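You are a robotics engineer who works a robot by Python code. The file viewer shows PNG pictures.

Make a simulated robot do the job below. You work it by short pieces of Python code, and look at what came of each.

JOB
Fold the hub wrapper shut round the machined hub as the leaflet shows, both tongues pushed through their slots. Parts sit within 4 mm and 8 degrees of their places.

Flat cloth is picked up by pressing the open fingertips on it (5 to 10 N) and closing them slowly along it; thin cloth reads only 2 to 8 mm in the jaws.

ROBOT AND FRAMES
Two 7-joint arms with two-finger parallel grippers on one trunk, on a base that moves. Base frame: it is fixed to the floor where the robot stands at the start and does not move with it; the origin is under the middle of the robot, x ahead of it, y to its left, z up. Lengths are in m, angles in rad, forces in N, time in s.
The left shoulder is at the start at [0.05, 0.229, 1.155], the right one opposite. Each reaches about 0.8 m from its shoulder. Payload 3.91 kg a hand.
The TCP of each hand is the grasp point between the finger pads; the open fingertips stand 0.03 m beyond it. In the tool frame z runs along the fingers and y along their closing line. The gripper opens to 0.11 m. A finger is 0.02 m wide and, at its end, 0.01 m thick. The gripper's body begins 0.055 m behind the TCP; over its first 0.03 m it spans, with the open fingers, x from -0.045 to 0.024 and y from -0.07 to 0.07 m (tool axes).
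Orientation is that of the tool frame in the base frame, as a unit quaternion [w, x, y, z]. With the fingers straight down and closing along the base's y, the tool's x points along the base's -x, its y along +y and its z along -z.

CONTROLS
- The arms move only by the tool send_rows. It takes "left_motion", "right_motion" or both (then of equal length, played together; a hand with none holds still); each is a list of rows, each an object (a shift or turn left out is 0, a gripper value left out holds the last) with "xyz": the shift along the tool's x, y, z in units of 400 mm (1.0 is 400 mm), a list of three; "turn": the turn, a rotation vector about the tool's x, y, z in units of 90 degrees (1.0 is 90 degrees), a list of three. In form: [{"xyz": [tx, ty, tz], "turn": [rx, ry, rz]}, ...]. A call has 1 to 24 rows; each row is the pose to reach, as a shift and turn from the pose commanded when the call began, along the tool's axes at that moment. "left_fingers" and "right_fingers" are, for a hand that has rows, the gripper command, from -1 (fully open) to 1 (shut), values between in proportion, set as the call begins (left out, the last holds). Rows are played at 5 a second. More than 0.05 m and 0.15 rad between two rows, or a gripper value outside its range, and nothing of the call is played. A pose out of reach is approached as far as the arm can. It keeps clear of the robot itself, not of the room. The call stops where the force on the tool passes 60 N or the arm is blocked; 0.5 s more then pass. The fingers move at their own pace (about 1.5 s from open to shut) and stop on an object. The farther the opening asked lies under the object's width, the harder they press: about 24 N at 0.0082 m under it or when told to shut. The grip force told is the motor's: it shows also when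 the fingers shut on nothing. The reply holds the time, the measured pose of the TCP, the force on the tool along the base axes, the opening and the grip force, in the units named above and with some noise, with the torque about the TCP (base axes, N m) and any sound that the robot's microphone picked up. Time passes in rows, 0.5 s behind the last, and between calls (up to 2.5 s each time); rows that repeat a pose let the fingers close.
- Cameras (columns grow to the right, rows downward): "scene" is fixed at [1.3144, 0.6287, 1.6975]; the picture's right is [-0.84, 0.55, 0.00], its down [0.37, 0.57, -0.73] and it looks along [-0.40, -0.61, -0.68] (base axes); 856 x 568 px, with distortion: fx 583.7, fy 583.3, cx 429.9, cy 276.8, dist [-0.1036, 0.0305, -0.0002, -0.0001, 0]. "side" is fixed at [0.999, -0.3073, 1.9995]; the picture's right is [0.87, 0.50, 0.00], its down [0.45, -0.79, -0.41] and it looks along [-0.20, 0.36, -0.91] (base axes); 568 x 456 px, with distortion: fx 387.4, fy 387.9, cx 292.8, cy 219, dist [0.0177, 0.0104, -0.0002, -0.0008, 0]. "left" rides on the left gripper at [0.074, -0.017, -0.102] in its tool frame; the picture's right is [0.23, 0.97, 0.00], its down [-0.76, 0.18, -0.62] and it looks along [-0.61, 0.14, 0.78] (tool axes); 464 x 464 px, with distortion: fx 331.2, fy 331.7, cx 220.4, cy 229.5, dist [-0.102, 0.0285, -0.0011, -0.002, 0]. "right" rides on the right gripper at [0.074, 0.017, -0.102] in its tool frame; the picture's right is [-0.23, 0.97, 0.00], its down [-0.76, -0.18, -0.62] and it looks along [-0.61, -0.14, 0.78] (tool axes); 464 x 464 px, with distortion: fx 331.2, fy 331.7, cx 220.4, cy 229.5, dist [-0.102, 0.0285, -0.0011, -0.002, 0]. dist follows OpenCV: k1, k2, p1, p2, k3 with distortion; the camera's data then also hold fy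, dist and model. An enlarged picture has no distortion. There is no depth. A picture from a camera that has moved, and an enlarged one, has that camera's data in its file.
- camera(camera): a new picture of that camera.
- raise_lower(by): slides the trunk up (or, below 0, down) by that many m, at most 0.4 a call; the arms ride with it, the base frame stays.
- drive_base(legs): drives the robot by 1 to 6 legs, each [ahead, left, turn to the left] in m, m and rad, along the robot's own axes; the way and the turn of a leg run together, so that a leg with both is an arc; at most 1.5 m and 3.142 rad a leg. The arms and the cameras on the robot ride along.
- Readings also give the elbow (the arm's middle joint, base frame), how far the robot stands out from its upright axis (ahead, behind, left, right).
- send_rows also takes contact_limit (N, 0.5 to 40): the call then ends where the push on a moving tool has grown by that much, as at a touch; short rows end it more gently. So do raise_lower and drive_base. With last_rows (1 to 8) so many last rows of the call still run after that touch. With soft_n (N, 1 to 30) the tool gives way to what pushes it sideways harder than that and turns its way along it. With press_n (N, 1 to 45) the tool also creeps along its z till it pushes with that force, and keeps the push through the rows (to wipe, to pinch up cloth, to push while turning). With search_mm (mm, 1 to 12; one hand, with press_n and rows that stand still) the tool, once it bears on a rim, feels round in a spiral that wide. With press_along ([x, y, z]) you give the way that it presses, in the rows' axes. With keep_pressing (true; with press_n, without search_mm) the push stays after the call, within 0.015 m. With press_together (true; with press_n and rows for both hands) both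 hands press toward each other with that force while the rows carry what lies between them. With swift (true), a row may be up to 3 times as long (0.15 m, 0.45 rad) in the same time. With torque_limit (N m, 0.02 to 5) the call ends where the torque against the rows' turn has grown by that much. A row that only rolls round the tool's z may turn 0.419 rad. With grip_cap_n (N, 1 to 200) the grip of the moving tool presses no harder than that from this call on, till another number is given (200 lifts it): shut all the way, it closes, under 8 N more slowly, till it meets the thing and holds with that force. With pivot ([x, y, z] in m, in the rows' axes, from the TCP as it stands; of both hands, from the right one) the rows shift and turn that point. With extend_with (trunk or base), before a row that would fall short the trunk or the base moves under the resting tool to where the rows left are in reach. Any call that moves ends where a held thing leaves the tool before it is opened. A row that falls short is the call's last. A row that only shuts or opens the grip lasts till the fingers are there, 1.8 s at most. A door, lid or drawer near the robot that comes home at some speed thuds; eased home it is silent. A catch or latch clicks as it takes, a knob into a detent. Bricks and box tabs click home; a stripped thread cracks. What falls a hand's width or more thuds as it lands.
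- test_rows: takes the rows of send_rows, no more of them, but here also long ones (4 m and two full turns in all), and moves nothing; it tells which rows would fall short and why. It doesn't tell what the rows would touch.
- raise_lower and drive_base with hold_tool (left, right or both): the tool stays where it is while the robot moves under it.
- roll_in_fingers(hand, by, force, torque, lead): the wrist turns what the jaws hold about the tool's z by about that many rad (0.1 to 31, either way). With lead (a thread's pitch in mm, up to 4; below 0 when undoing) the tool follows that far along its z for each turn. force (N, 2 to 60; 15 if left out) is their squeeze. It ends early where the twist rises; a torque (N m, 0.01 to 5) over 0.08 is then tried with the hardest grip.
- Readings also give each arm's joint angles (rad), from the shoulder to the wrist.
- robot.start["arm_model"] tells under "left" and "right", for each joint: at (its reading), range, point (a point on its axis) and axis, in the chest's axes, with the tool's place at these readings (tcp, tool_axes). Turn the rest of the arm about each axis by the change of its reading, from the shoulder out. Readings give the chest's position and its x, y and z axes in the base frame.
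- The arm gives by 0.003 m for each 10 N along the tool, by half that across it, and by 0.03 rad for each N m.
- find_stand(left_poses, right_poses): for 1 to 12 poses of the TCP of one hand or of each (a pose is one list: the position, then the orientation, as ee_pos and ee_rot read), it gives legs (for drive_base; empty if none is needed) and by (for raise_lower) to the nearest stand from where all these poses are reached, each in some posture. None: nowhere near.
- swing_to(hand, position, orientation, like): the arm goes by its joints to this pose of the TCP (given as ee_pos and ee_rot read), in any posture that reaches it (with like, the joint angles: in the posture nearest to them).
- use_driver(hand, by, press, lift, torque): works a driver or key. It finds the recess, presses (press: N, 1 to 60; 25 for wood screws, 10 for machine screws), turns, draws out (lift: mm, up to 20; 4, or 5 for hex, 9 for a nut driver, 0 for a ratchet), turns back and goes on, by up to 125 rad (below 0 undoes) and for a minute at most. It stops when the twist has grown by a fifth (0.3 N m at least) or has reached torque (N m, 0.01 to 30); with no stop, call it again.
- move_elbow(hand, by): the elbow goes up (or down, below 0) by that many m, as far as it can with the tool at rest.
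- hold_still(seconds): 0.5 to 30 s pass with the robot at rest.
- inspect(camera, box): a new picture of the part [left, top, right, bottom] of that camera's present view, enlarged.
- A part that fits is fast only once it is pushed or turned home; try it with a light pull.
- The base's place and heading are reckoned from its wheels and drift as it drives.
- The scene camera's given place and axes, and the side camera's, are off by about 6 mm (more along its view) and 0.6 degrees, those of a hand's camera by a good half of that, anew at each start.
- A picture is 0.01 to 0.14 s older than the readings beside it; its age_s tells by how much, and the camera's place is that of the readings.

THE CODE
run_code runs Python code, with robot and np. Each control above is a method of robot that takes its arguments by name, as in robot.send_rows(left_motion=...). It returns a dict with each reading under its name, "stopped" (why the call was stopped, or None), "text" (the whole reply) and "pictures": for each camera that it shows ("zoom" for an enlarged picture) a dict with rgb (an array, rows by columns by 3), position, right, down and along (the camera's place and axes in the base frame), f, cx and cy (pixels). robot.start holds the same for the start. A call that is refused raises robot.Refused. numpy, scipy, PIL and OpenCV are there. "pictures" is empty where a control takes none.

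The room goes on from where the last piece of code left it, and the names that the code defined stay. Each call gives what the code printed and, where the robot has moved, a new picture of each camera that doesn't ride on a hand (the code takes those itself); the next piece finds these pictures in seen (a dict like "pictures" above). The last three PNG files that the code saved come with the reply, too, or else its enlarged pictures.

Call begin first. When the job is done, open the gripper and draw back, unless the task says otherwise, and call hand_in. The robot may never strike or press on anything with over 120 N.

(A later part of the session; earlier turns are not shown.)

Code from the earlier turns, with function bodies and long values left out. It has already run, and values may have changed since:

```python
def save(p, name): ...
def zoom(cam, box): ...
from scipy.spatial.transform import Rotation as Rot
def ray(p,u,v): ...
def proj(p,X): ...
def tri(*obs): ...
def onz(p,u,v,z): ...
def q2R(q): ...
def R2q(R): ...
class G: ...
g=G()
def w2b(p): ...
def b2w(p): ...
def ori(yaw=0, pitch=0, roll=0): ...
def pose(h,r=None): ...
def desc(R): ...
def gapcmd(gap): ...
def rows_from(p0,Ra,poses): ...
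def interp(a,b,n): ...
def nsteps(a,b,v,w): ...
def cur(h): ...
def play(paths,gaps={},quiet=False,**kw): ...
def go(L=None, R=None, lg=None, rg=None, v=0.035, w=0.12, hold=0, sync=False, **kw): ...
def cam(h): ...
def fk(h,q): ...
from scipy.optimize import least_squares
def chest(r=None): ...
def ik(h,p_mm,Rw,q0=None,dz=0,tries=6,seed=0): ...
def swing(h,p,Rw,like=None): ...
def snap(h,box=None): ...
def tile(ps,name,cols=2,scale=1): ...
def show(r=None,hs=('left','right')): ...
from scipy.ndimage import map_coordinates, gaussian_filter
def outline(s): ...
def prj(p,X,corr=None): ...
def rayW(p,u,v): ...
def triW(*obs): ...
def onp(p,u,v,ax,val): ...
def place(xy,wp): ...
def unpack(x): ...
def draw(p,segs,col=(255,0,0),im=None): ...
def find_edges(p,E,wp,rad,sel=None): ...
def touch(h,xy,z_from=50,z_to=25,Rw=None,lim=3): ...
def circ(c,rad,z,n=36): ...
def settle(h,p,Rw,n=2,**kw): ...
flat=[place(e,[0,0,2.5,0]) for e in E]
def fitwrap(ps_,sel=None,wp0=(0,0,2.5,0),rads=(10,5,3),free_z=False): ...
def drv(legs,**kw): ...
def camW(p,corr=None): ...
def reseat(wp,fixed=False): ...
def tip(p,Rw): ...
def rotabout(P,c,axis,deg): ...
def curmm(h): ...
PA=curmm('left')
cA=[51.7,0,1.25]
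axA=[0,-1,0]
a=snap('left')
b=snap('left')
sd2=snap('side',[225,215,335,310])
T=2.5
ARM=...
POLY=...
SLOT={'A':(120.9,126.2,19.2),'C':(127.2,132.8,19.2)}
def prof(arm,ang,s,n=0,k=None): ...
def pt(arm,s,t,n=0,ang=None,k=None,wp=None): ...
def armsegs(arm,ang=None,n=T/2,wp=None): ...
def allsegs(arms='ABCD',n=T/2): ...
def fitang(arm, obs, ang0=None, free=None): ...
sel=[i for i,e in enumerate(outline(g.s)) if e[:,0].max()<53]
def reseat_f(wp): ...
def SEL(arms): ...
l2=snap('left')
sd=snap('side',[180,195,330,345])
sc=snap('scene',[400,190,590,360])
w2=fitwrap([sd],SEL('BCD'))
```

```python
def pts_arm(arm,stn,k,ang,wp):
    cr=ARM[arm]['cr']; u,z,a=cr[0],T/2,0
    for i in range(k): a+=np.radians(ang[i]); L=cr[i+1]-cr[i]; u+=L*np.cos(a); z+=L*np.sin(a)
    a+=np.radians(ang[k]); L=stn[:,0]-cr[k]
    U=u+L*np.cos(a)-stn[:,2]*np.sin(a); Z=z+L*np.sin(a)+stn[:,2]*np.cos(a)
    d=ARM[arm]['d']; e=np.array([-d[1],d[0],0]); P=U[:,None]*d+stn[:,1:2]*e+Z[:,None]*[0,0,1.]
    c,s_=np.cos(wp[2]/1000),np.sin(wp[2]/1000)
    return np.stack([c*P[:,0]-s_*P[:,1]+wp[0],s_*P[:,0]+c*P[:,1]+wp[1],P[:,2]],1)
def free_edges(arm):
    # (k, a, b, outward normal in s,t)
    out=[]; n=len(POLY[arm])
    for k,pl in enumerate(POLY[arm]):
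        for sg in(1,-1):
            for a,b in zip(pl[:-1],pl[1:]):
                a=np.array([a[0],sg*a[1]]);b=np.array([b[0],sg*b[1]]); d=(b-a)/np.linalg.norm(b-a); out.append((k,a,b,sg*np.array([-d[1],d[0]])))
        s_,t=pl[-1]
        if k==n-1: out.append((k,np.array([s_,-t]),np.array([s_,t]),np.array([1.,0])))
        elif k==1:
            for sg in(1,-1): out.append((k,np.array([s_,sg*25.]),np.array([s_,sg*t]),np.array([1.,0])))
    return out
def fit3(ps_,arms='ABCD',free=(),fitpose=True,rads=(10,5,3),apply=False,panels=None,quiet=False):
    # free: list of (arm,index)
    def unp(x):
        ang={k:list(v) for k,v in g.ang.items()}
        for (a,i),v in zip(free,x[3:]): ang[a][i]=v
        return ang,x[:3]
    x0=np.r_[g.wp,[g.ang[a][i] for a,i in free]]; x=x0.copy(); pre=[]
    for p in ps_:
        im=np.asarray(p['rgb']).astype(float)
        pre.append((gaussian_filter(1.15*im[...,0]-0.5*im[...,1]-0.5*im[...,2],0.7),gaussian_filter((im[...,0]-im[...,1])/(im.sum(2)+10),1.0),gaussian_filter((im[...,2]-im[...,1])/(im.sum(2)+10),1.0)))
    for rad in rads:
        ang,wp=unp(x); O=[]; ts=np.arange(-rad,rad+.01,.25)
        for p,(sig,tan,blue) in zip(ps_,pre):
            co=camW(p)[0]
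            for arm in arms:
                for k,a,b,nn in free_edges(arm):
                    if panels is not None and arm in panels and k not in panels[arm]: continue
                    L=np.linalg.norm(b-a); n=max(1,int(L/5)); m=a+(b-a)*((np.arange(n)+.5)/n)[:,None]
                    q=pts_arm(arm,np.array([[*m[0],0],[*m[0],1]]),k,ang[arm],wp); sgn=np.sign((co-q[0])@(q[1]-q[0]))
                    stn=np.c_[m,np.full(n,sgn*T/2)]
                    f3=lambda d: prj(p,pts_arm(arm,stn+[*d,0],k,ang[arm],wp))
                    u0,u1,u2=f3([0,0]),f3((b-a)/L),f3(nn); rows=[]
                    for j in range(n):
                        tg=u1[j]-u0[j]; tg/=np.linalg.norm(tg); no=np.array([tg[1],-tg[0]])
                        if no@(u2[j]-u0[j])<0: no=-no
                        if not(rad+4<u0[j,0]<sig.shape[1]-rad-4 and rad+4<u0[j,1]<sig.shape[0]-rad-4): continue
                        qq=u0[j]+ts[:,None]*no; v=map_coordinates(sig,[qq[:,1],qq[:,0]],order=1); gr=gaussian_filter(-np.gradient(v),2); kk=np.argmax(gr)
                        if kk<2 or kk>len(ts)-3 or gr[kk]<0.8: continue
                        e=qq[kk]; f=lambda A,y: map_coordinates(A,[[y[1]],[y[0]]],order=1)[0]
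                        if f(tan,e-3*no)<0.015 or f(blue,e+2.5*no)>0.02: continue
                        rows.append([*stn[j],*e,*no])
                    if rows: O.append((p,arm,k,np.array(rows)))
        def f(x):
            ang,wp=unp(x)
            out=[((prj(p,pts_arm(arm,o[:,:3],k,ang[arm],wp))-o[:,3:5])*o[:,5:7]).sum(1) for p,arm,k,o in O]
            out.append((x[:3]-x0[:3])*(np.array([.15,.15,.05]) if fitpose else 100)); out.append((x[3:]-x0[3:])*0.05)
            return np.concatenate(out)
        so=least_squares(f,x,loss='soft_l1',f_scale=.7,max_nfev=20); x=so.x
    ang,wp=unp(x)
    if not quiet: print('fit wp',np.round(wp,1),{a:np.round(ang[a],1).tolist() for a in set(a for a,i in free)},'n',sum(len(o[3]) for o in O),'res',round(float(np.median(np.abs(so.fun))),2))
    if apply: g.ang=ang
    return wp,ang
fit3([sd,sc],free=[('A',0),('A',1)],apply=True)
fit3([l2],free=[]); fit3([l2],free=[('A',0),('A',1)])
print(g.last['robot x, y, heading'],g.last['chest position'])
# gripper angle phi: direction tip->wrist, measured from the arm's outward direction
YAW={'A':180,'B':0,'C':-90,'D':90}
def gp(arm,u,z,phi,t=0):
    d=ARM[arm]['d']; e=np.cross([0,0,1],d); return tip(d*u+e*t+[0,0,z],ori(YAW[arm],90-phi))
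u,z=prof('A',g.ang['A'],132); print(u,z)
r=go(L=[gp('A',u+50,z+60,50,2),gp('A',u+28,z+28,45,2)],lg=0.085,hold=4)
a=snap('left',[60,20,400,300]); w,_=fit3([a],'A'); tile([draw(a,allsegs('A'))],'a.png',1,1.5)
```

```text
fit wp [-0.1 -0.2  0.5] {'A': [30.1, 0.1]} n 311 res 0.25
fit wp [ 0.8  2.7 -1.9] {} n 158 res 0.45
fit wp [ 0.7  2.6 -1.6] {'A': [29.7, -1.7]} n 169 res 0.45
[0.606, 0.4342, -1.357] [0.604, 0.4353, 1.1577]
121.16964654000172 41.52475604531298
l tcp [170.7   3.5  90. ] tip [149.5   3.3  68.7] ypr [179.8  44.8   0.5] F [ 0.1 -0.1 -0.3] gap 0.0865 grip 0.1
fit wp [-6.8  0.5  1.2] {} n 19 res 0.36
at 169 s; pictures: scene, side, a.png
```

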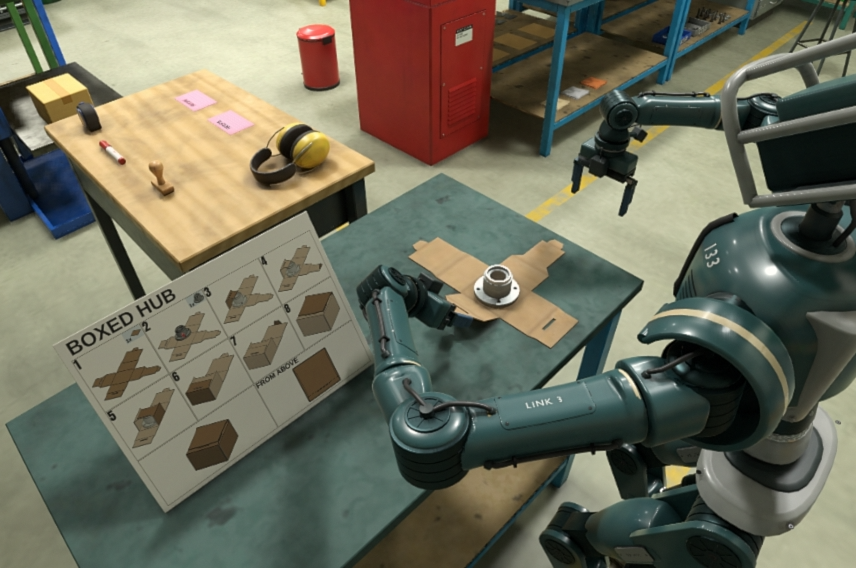

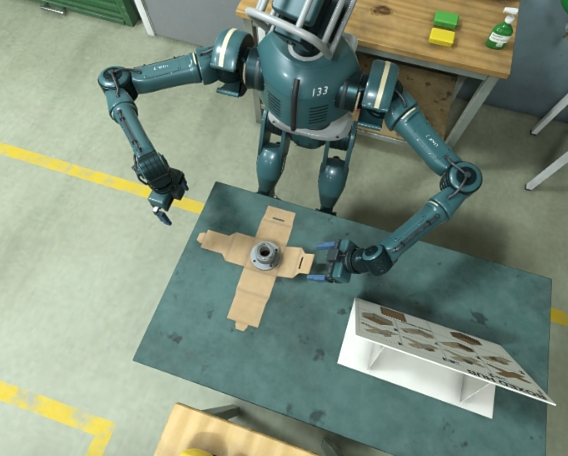

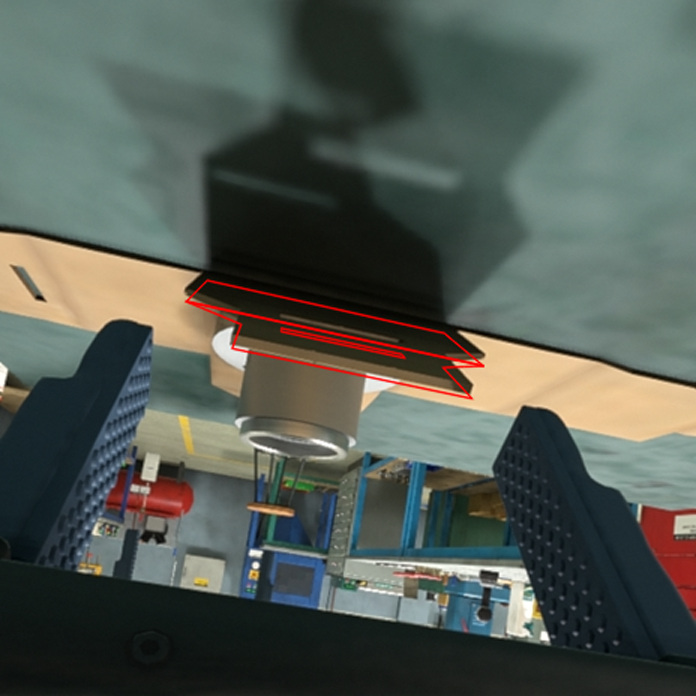

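```python
u,z=prof('A',g.ang['A'],133.5)
r=go(L=gp('A',u,z-1,45,0.5),v=0.008,hold=4)
r=go(L=gp('A',u,z-1,45,0.5),sync=True,hold=3)
r=go(L=(None,None),lg=0.0,grip_cap_n=10,hold=8)
a=snap('left',[60,20,400,300])
PA=curmm('left')
for lo,hi in((30,60),(60,90),(90,105)):
    r=go(L=[rotabout(PA,cA,axA,d-30) for d in np.arange(lo+3,hi+1,3)],hold=4)
    if r['stopped']: break
g.ang['A']=[105,0]
b=snap('left'); sd=snap('side',[225,215,335,310]); sc=snap('scene',[420,220,560,350])
tile([a,draw(b,allsegs()),draw(sd,allsegs()),draw(sc,allsegs())],'a.png',2)
```

```text
l tcp [143.7   1.1  61.8] tip [122.5   1.1  40.6] ypr [179.8  44.9   0.1] F [0.3 0.  0.1] gap 0.0847 grip 0.0
l tcp [143.9  -0.2  61.5] tip [122.7  -0.3  40.3] ypr [179.8  44.9   0.1] F [-0.  -0.1  0.4] gap 0.0847 grip 0.1
l tcp [143.1   0.3  60.2] tip [121.9   0.3  39. ] ypr [179.8  44.9   0.1] F [-0.1  0.   0. ] gap 0.0614 grip 9.1
l tcp [99.7  0.4 99.9] tip [92.1  0.3 70.9] ypr [-179.7   14.7    0.1] F [2.1 2.  1.9] gap 0.0614 grip 9.2
l tcp [ 43.3   1.6 110.9] tip [51.1  1.7 81.9] ypr [-179.7  -15.    -0.1] F [ 0.7  1.  -2.7] gap 0.0614 grip 9.7
l tcp [ 16.6   0.4 104.6] tip [31.5  0.5 78.6] ypr [-179.8  -29.8    0. ] F [ 0.4 -1.   1.6] gap 0.0614 grip 9.4
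at 183 s; pictures: scene, side, a.png
```

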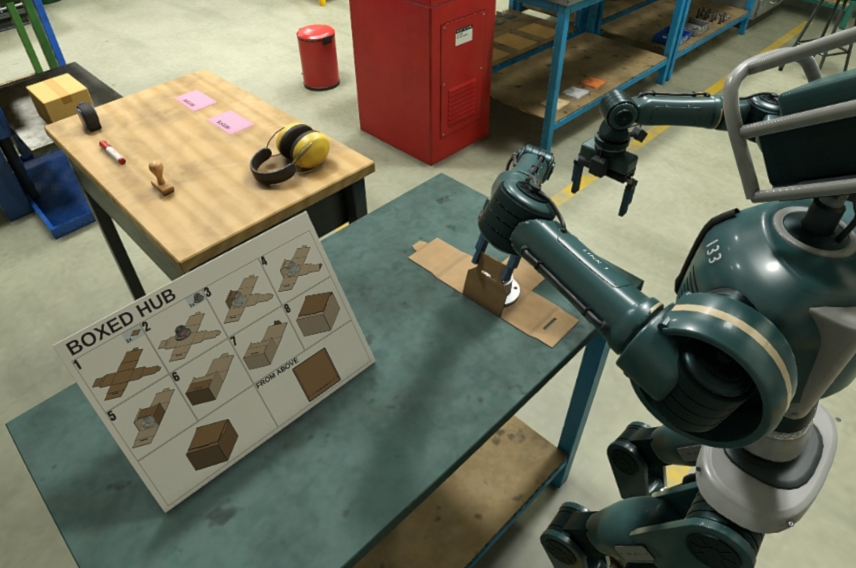

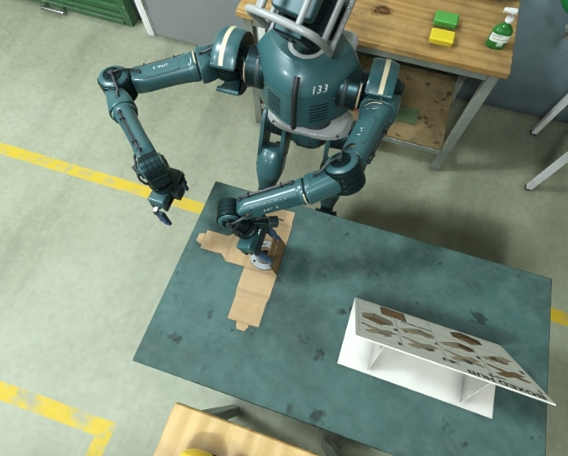

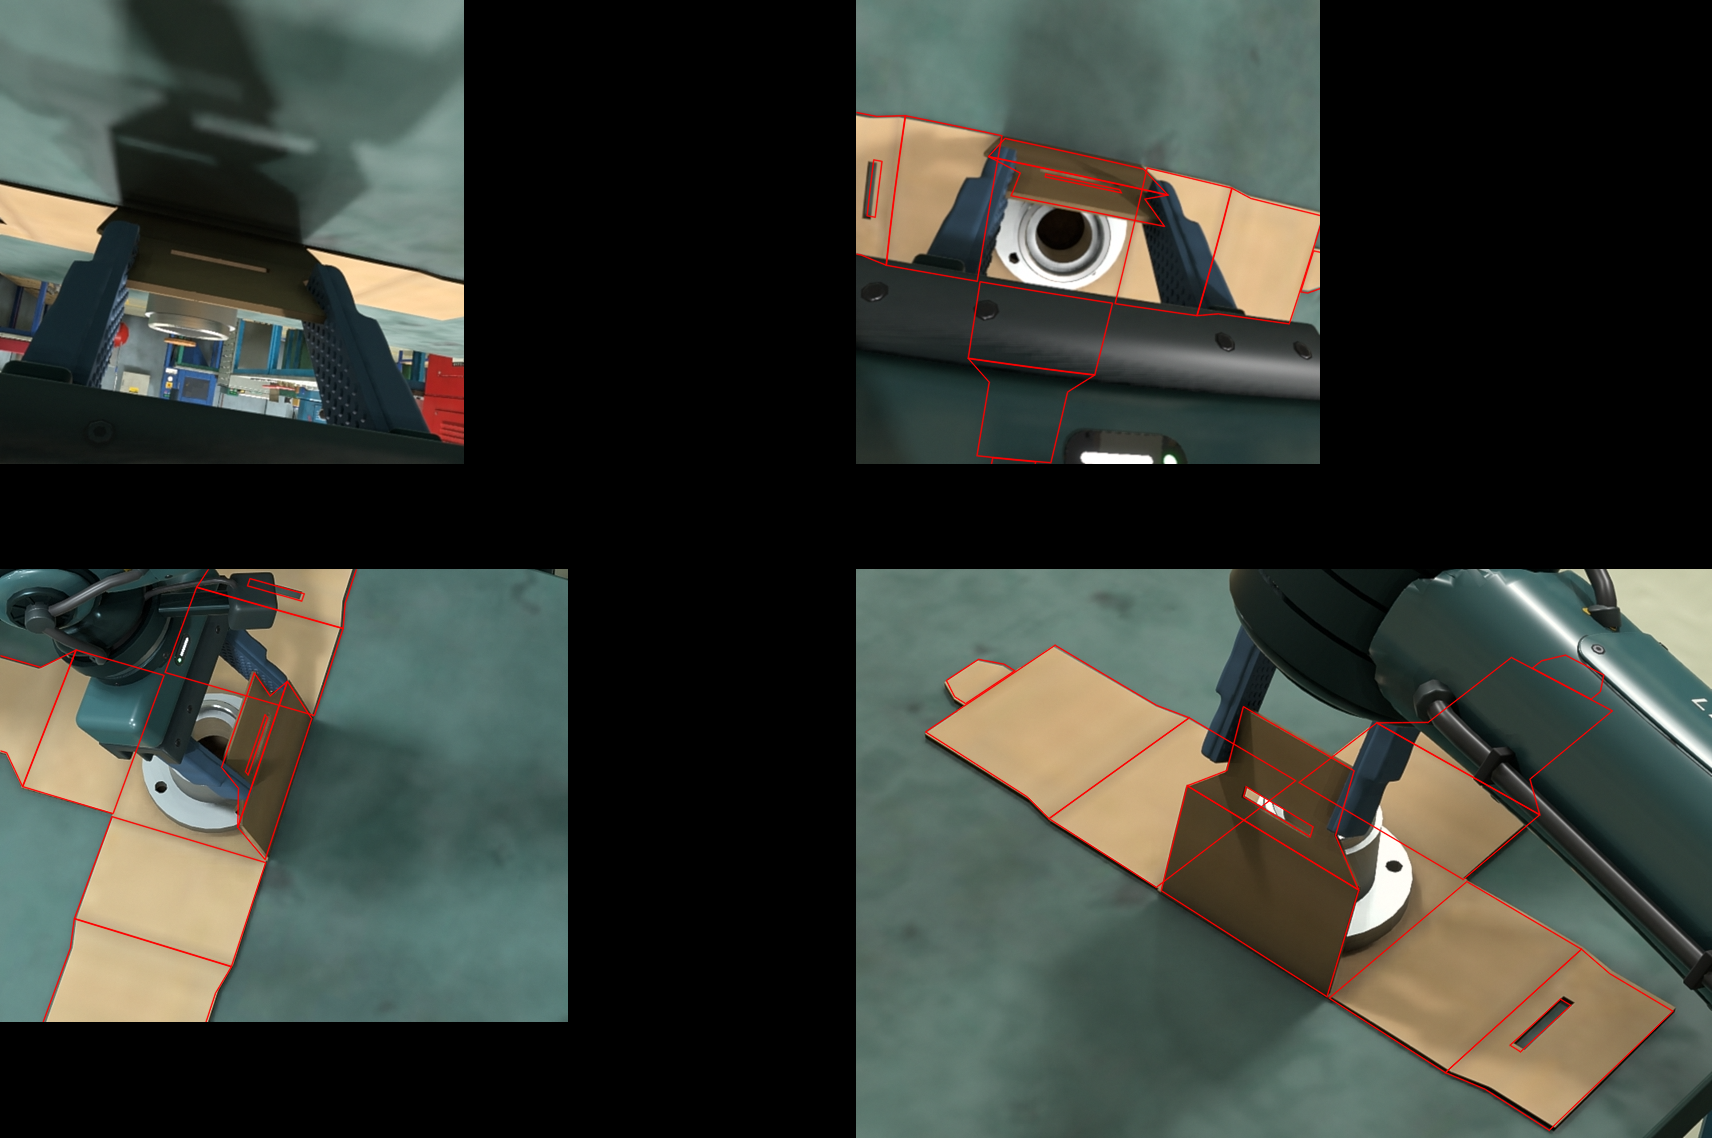

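```python
r=go(L=[rotabout(PA,cA,axA,d-30) for d in (107,109,111,112)],hold=6)
r=go(L=[rotabout(PA,cA,axA,d-30) for d in (108,104,100,96,92,88)],hold=4)
r=go(L=(None,None),lg=0.085,hold=6)
g.ang['A']=[80,0]
b=snap('left'); sd=snap('side',[225,215,335,310]); sc=snap('scene',[420,220,560,350])
fit3([sd,sc],free=[('A',0),('A',1)],apply=True,rads=(25,12,5,3))
tile([draw(b,allsegs()),draw(sd,allsegs()),draw(sc,allsegs())],'a.png',3)
```

```text
l tcp [  4.1   0.5 100.8] tip [22.1  0.7 76.7] ypr [-179.6  -36.7   -0.2] F [1.  1.  2.7] gap 0.0614 grip 9.4
l tcp [ 46.9   1.5 111.9] tip [53.5  1.4 82.6] ypr [-179.9  -12.7    0.1] F [ 0.3  2.  -0.2] gap 0.0614 grip 9.5
l tcp [ 48.   -0.7 111.6] tip [54.6 -0.7 82.3] ypr [-179.9  -12.7    0.1] F [ 0.   0.2 -0.1] gap 0.0856 grip 0.0
fit wp [-0.7  0.3 10.7] {'A': [75.2, 3.6]} n 233 res 0.25
at 189 s; pictures: scene, side
```

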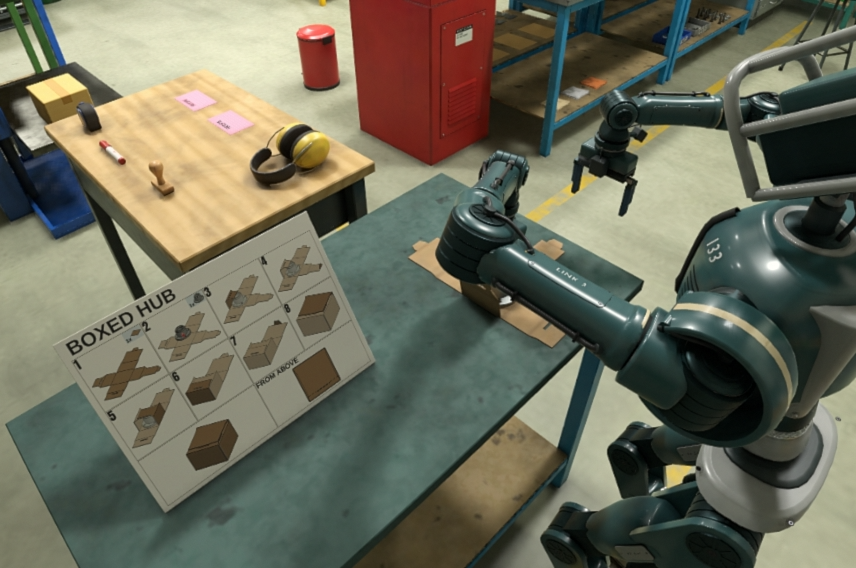

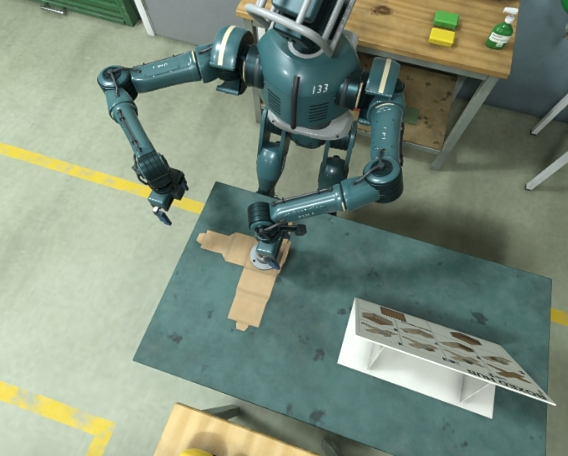

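```python
r=go(L=[gp('A',70,125,90,0.5),gp('A',105,125,45,0.5)],hold=3)
b=snap('left'); sd=snap('side',[225,215,335,310]); sc=snap('scene',[420,220,560,350])
w,_=fit3([sd,sc],free=[('A',0),('A',1)],apply=True,rads=(12,5,3))
reseat_f([w[0],w[1],0,w[2]]); reseat([w[0],w[1],0,w[2]]); fit3([b])
tile([draw(b,allsegs()),draw(sd,allsegs()),draw(sc,allsegs())],'a.png',2)
```

```text
l tcp [125.5  -0.4 145.6] tip [104.2  -0.4 124.5] ypr [-180.    45.3    0. ] F [-0.   0.1 -0. ] gap 0.0856 grip 0.1
fit wp [-0.5  0.4 11.3] {'A': [75.3, 3.5]} n 301 res 0.25
fit wp [4.  3.  3.2] {} n 116 res 0.35
at 191 s; pictures: scene, side, a.png
```

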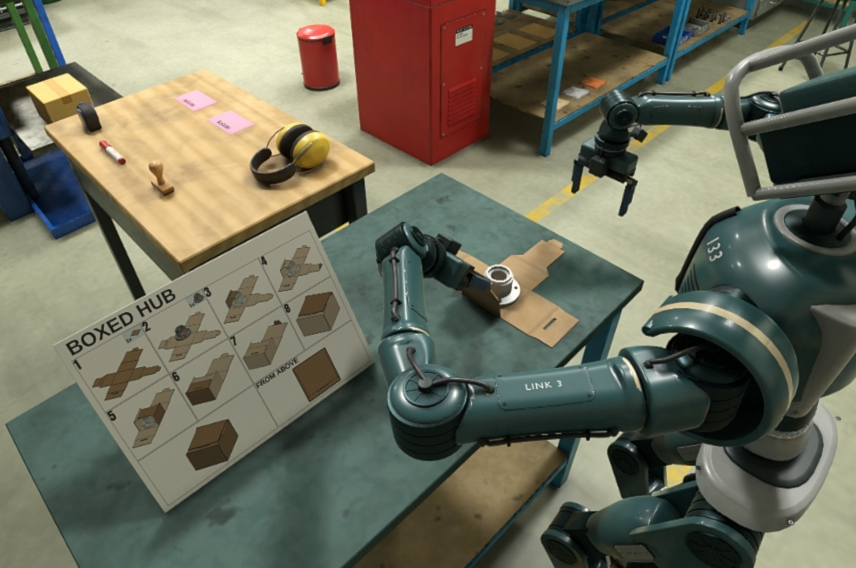

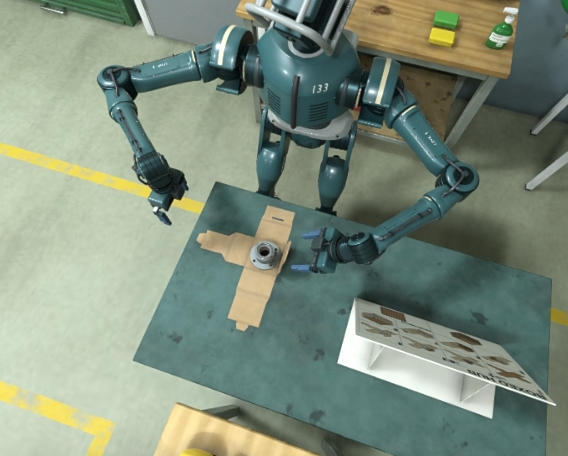

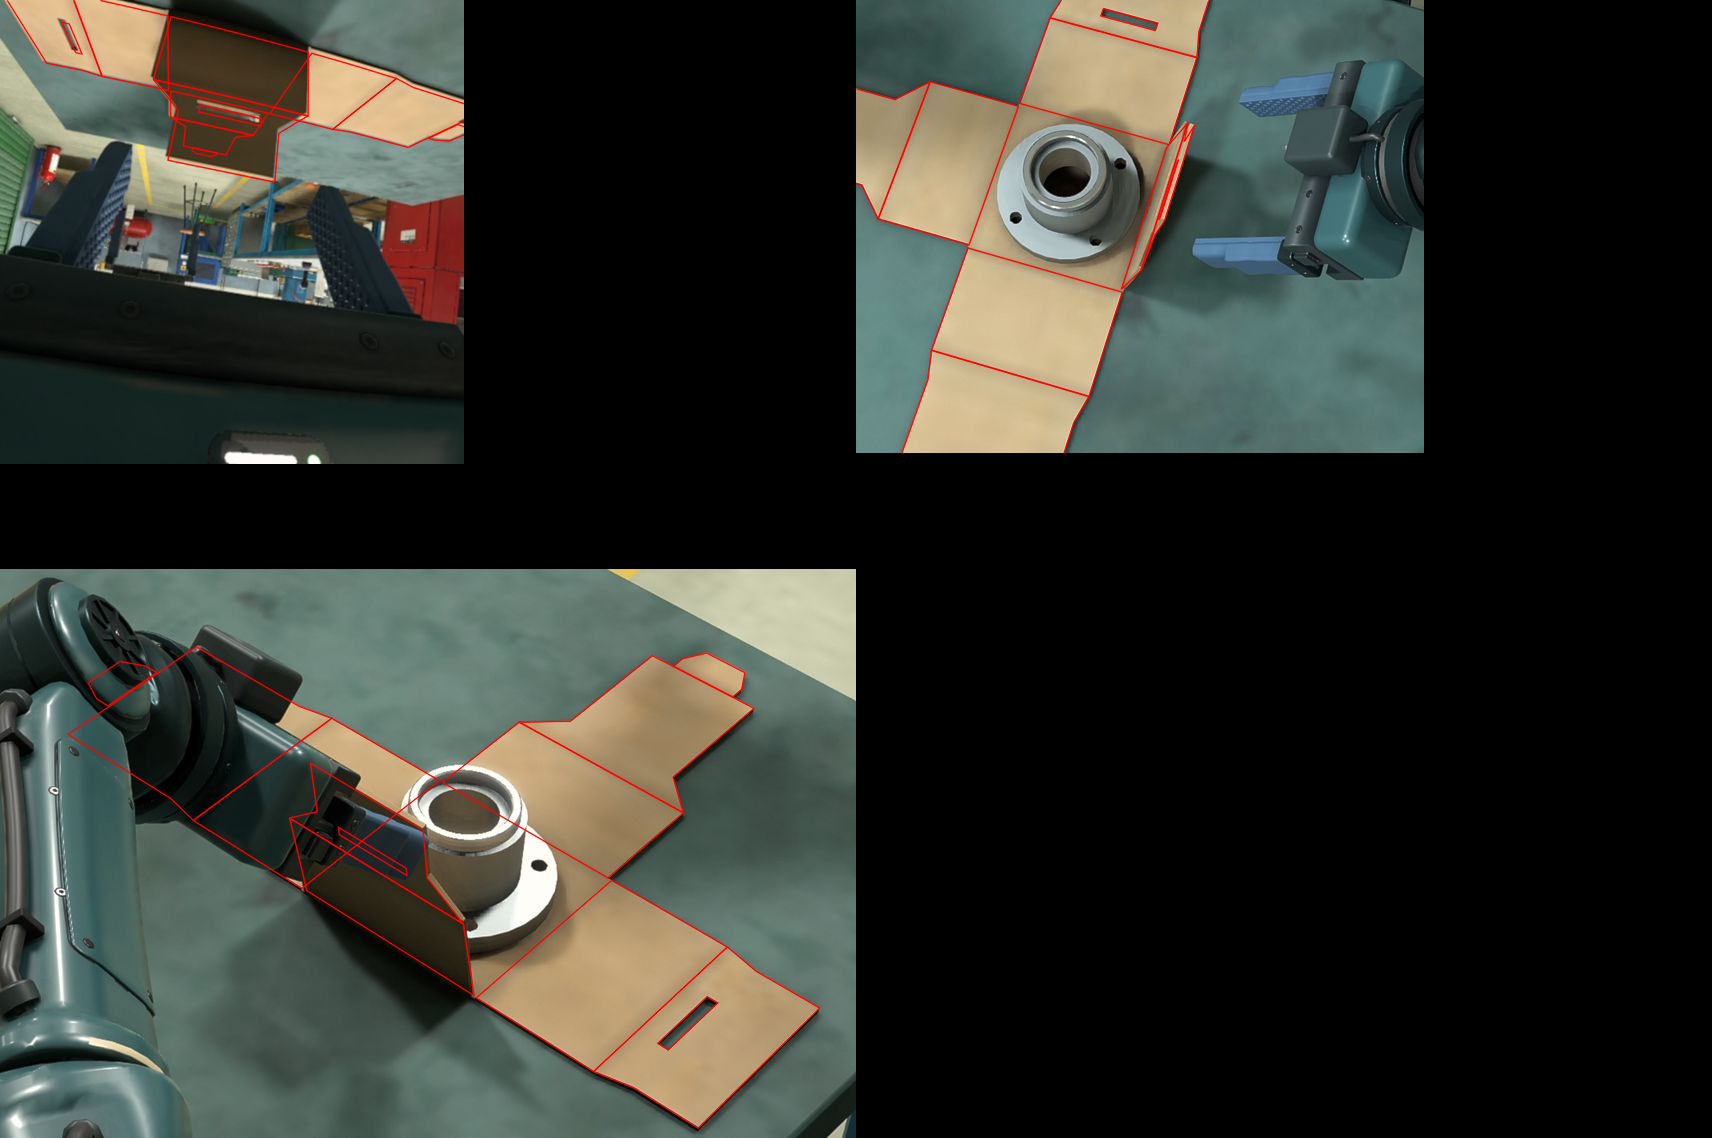

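```python
def panelT(arm,ang,k):
    cr=ARM[arm]['cr']; o=pts_arm(arm,np.array([[cr[k],0,0.]]),k,ang,np.zeros(3))[0]
    d=ARM[arm]['d']; ax=np.cross(d,[0,0,1]); return o,Rot.from_rotvec(ax*np.radians(sum(ang[:k+1])))
def carry(arm,k,P0,ang0,ang):
    o0,Q0=panelT(arm,ang0,k); o,Q=panelT(arm,ang,k); Dq=Q*Q0.inv()
    return (o+Dq.apply(np.array(P0[0])-o0),Dq*P0[1])
def lin(a,b,n): return [list(np.array(a,float)+(np.array(b,float)-np.array(a,float))*t) for t in np.arange(1,n+1)/n]
u,z=prof('A',g.ang['A'],138,6.7); print(u,z)
r=go(L=gp('A',u+25,z+25,45,1.5),hold=4)
a=snap('left',[60,20,400,300]); w,_=fit3([a],'ACD',rads=(14,6,3))
r=go(L=gp('A',u+1,z,45,float(w[1])),v=0.008,hold=4,sync=True)
b=snap('left',[60,20,400,300]); w,_=fit3([b],'ACD',rads=(14,6,3))
tile([draw(a,allsegs('A')),draw(b,allsegs('A'))],'a.png',2,1.5)
```

```text
65.37681397042189 86.40615266998566
l tcp [112.5   2.2 132.4] tip [ 91.2   2.2 111.3] ypr [179.8  45.3   0.2] F [ 0.1 -0.2 -0.2] gap 0.0856 grip 0.0
fit wp [2.4 0.  0.6] {} n 63 res 0.45
l tcp [ 85.6  -1.  107.3] tip [64.5 -1.  86.1] ypr [-179.6   44.9   -0.3] F [-0.1  0.2  0.1] gap 0.0856 grip 0.2
fit wp [6.2 3.  0.2] {} n 62 res 0.48
at 194 s; pictures: scene, side, a.png
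```

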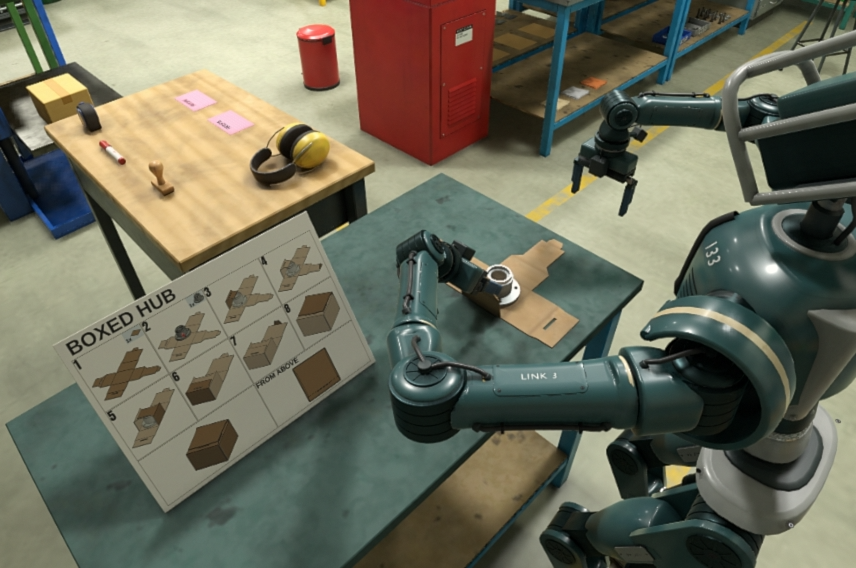

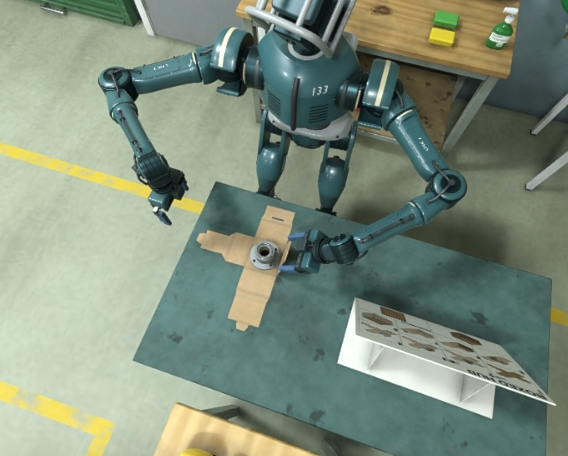

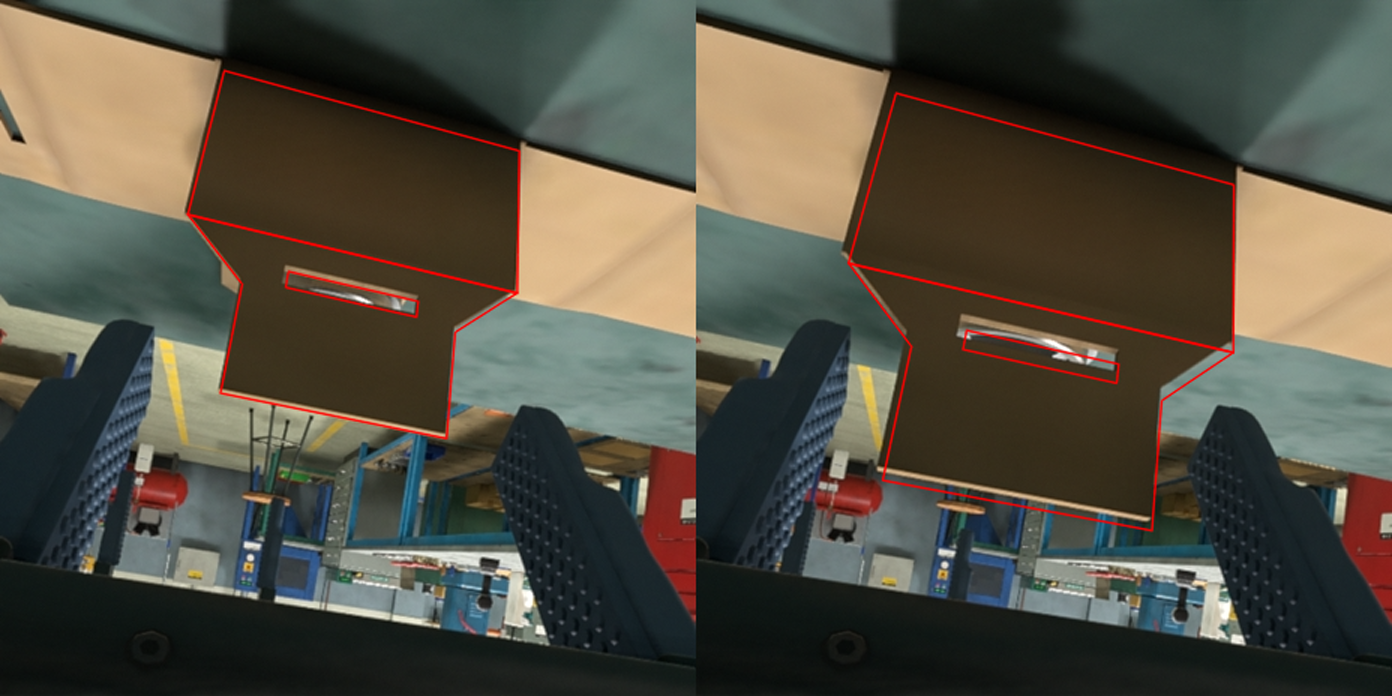

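```python
def nudge(h,d,**kw):
    p,Rw=curmm(h); k='L' if h=='left' else 'R'
    return go(**{k:(p+np.array(d,float),Rw)},**kw)
r=nudge('left',[0,1.5,-1.5],hold=3)
r=go(L=(None,None),lg=0.0,grip_cap_n=14,hold=8)
a=snap('left',[60,20,400,300])
PA=curmm('left'); a0=list(g.ang['A'])
for s_,e_ in((a0,[69,45]),([69,45],[63,85])):
    r=go(L=[carry('A',1,PA,a0,an) for an in lin(s_,e_,12)],hold=3)
    if r['stopped']: break
g.ang['A']=[63,85]
b=snap('left'); sd=snap('side',[225,215,335,310]); sc=snap('scene',[420,220,560,350])
tile([a,draw(b,allsegs()),draw(sd,allsegs()),draw(sc,allsegs())],'a.png',2)
```

```text
l tcp [ 86.   -0.5 104.4] tip [64.8 -0.3 83.1] ypr [-179.7   44.8   -0.4] F [-0.   0.2  0.2] gap 0.0856 grip 0.0
l tcp [ 86.1  -0.8 104.5] tip [64.9 -0.7 83.2] ypr [-179.7   44.9   -0.4] F [-0.  -0.2  0.1] gap 0.0612 grip 13.0
l tcp [ 62.1   0.5 108.3] tip [57.   0.5 78.7] ypr [-179.5    9.9   -0.1] F [-1.3 -1.8  0.4] gap 0.0612 grip 13.2
l tcp [39.4  0.5 92.2] tip [52.   0.6 65. ] ypr [-179.5  -24.9   -0. ] F [ 0.5 -2.8  4.6] gap 0.0612 grip 13.2
at 205 s; pictures: scene, side, a.png
```

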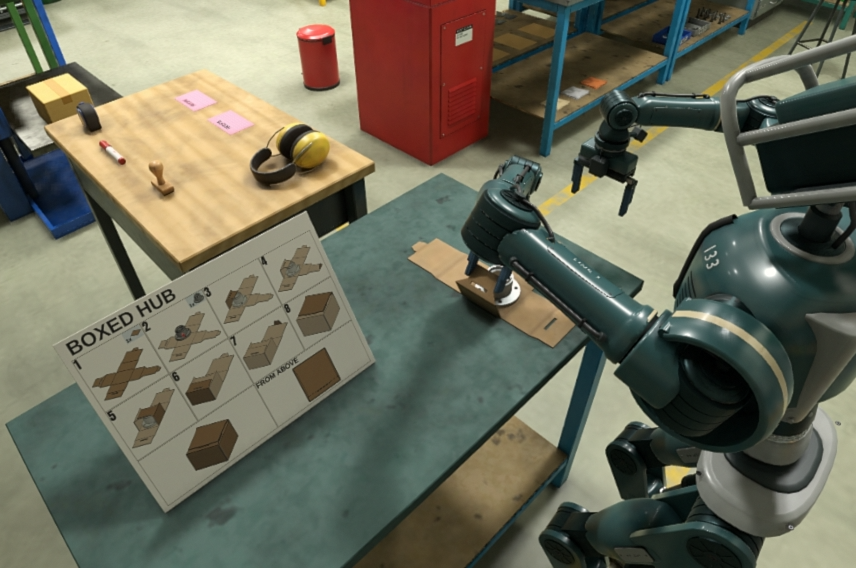

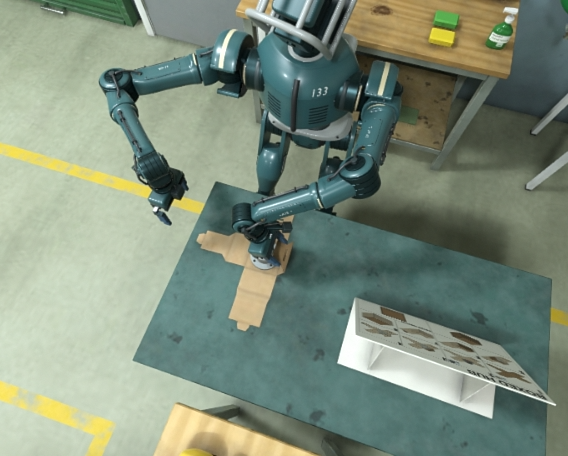

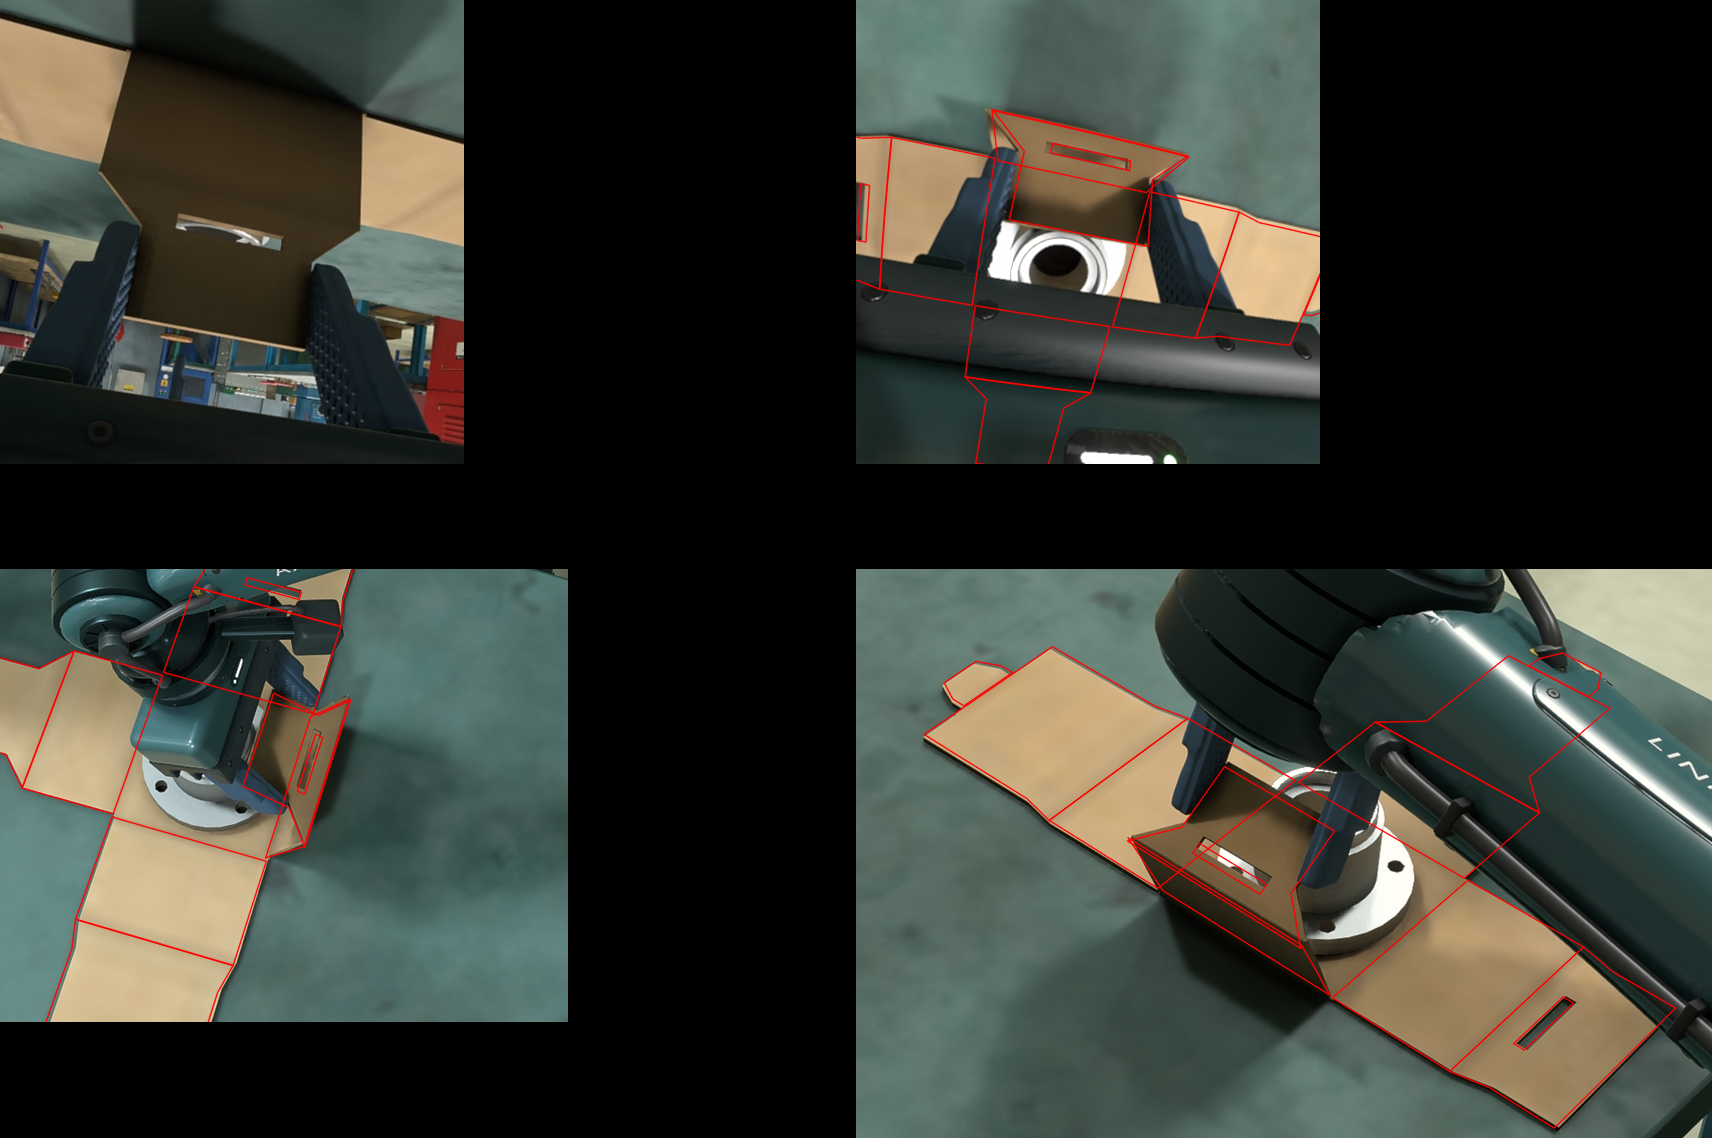

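```python
def carry2(arm,k,P0,ang0,ang,dz=0):
    p,Rw=carry(arm,k,P0,ang0,ang); return (p+[0,0,dz],Rw)
r=go(L=[carry2('A',1,PA,a0,an,1.0) for an in lin([63,85],[58,112],10)],hold=3)
g.ang['A']=[58,112]; b1=snap('left',[60,20,400,300])
r=go(L=[carry2('A',1,PA,a0,an,1.0) for an in lin([58,112],[57,126],6)],hold=4,contact_limit=6)
g.ang['A']=[57,126]
b=snap('left',[60,20,400,300]); sd=snap('side',[225,215,335,310]); sc=snap('scene',[420,220,560,350])
tile([b1,draw(b,allsegs()),draw(sd,allsegs()),draw(sc,allsegs())],'a.png',2)
```

```text
l tcp [33.8  0.4 72.2] tip [55.6  0.6 51.6] ypr [-179.6  -46.7   -0.2] F [ 0.9 -0.2  5. ] gap 0.0612 grip 13.2
l tcp [31.4  1.4 61.6] tip [57.3  1.6 46.4] ypr [-179.9  -59.6   -0.2] F [ 1.1 -1.8  4.8] gap 0.0612 grip 12.9
at 209 s; pictures: scene, side, a.png
```

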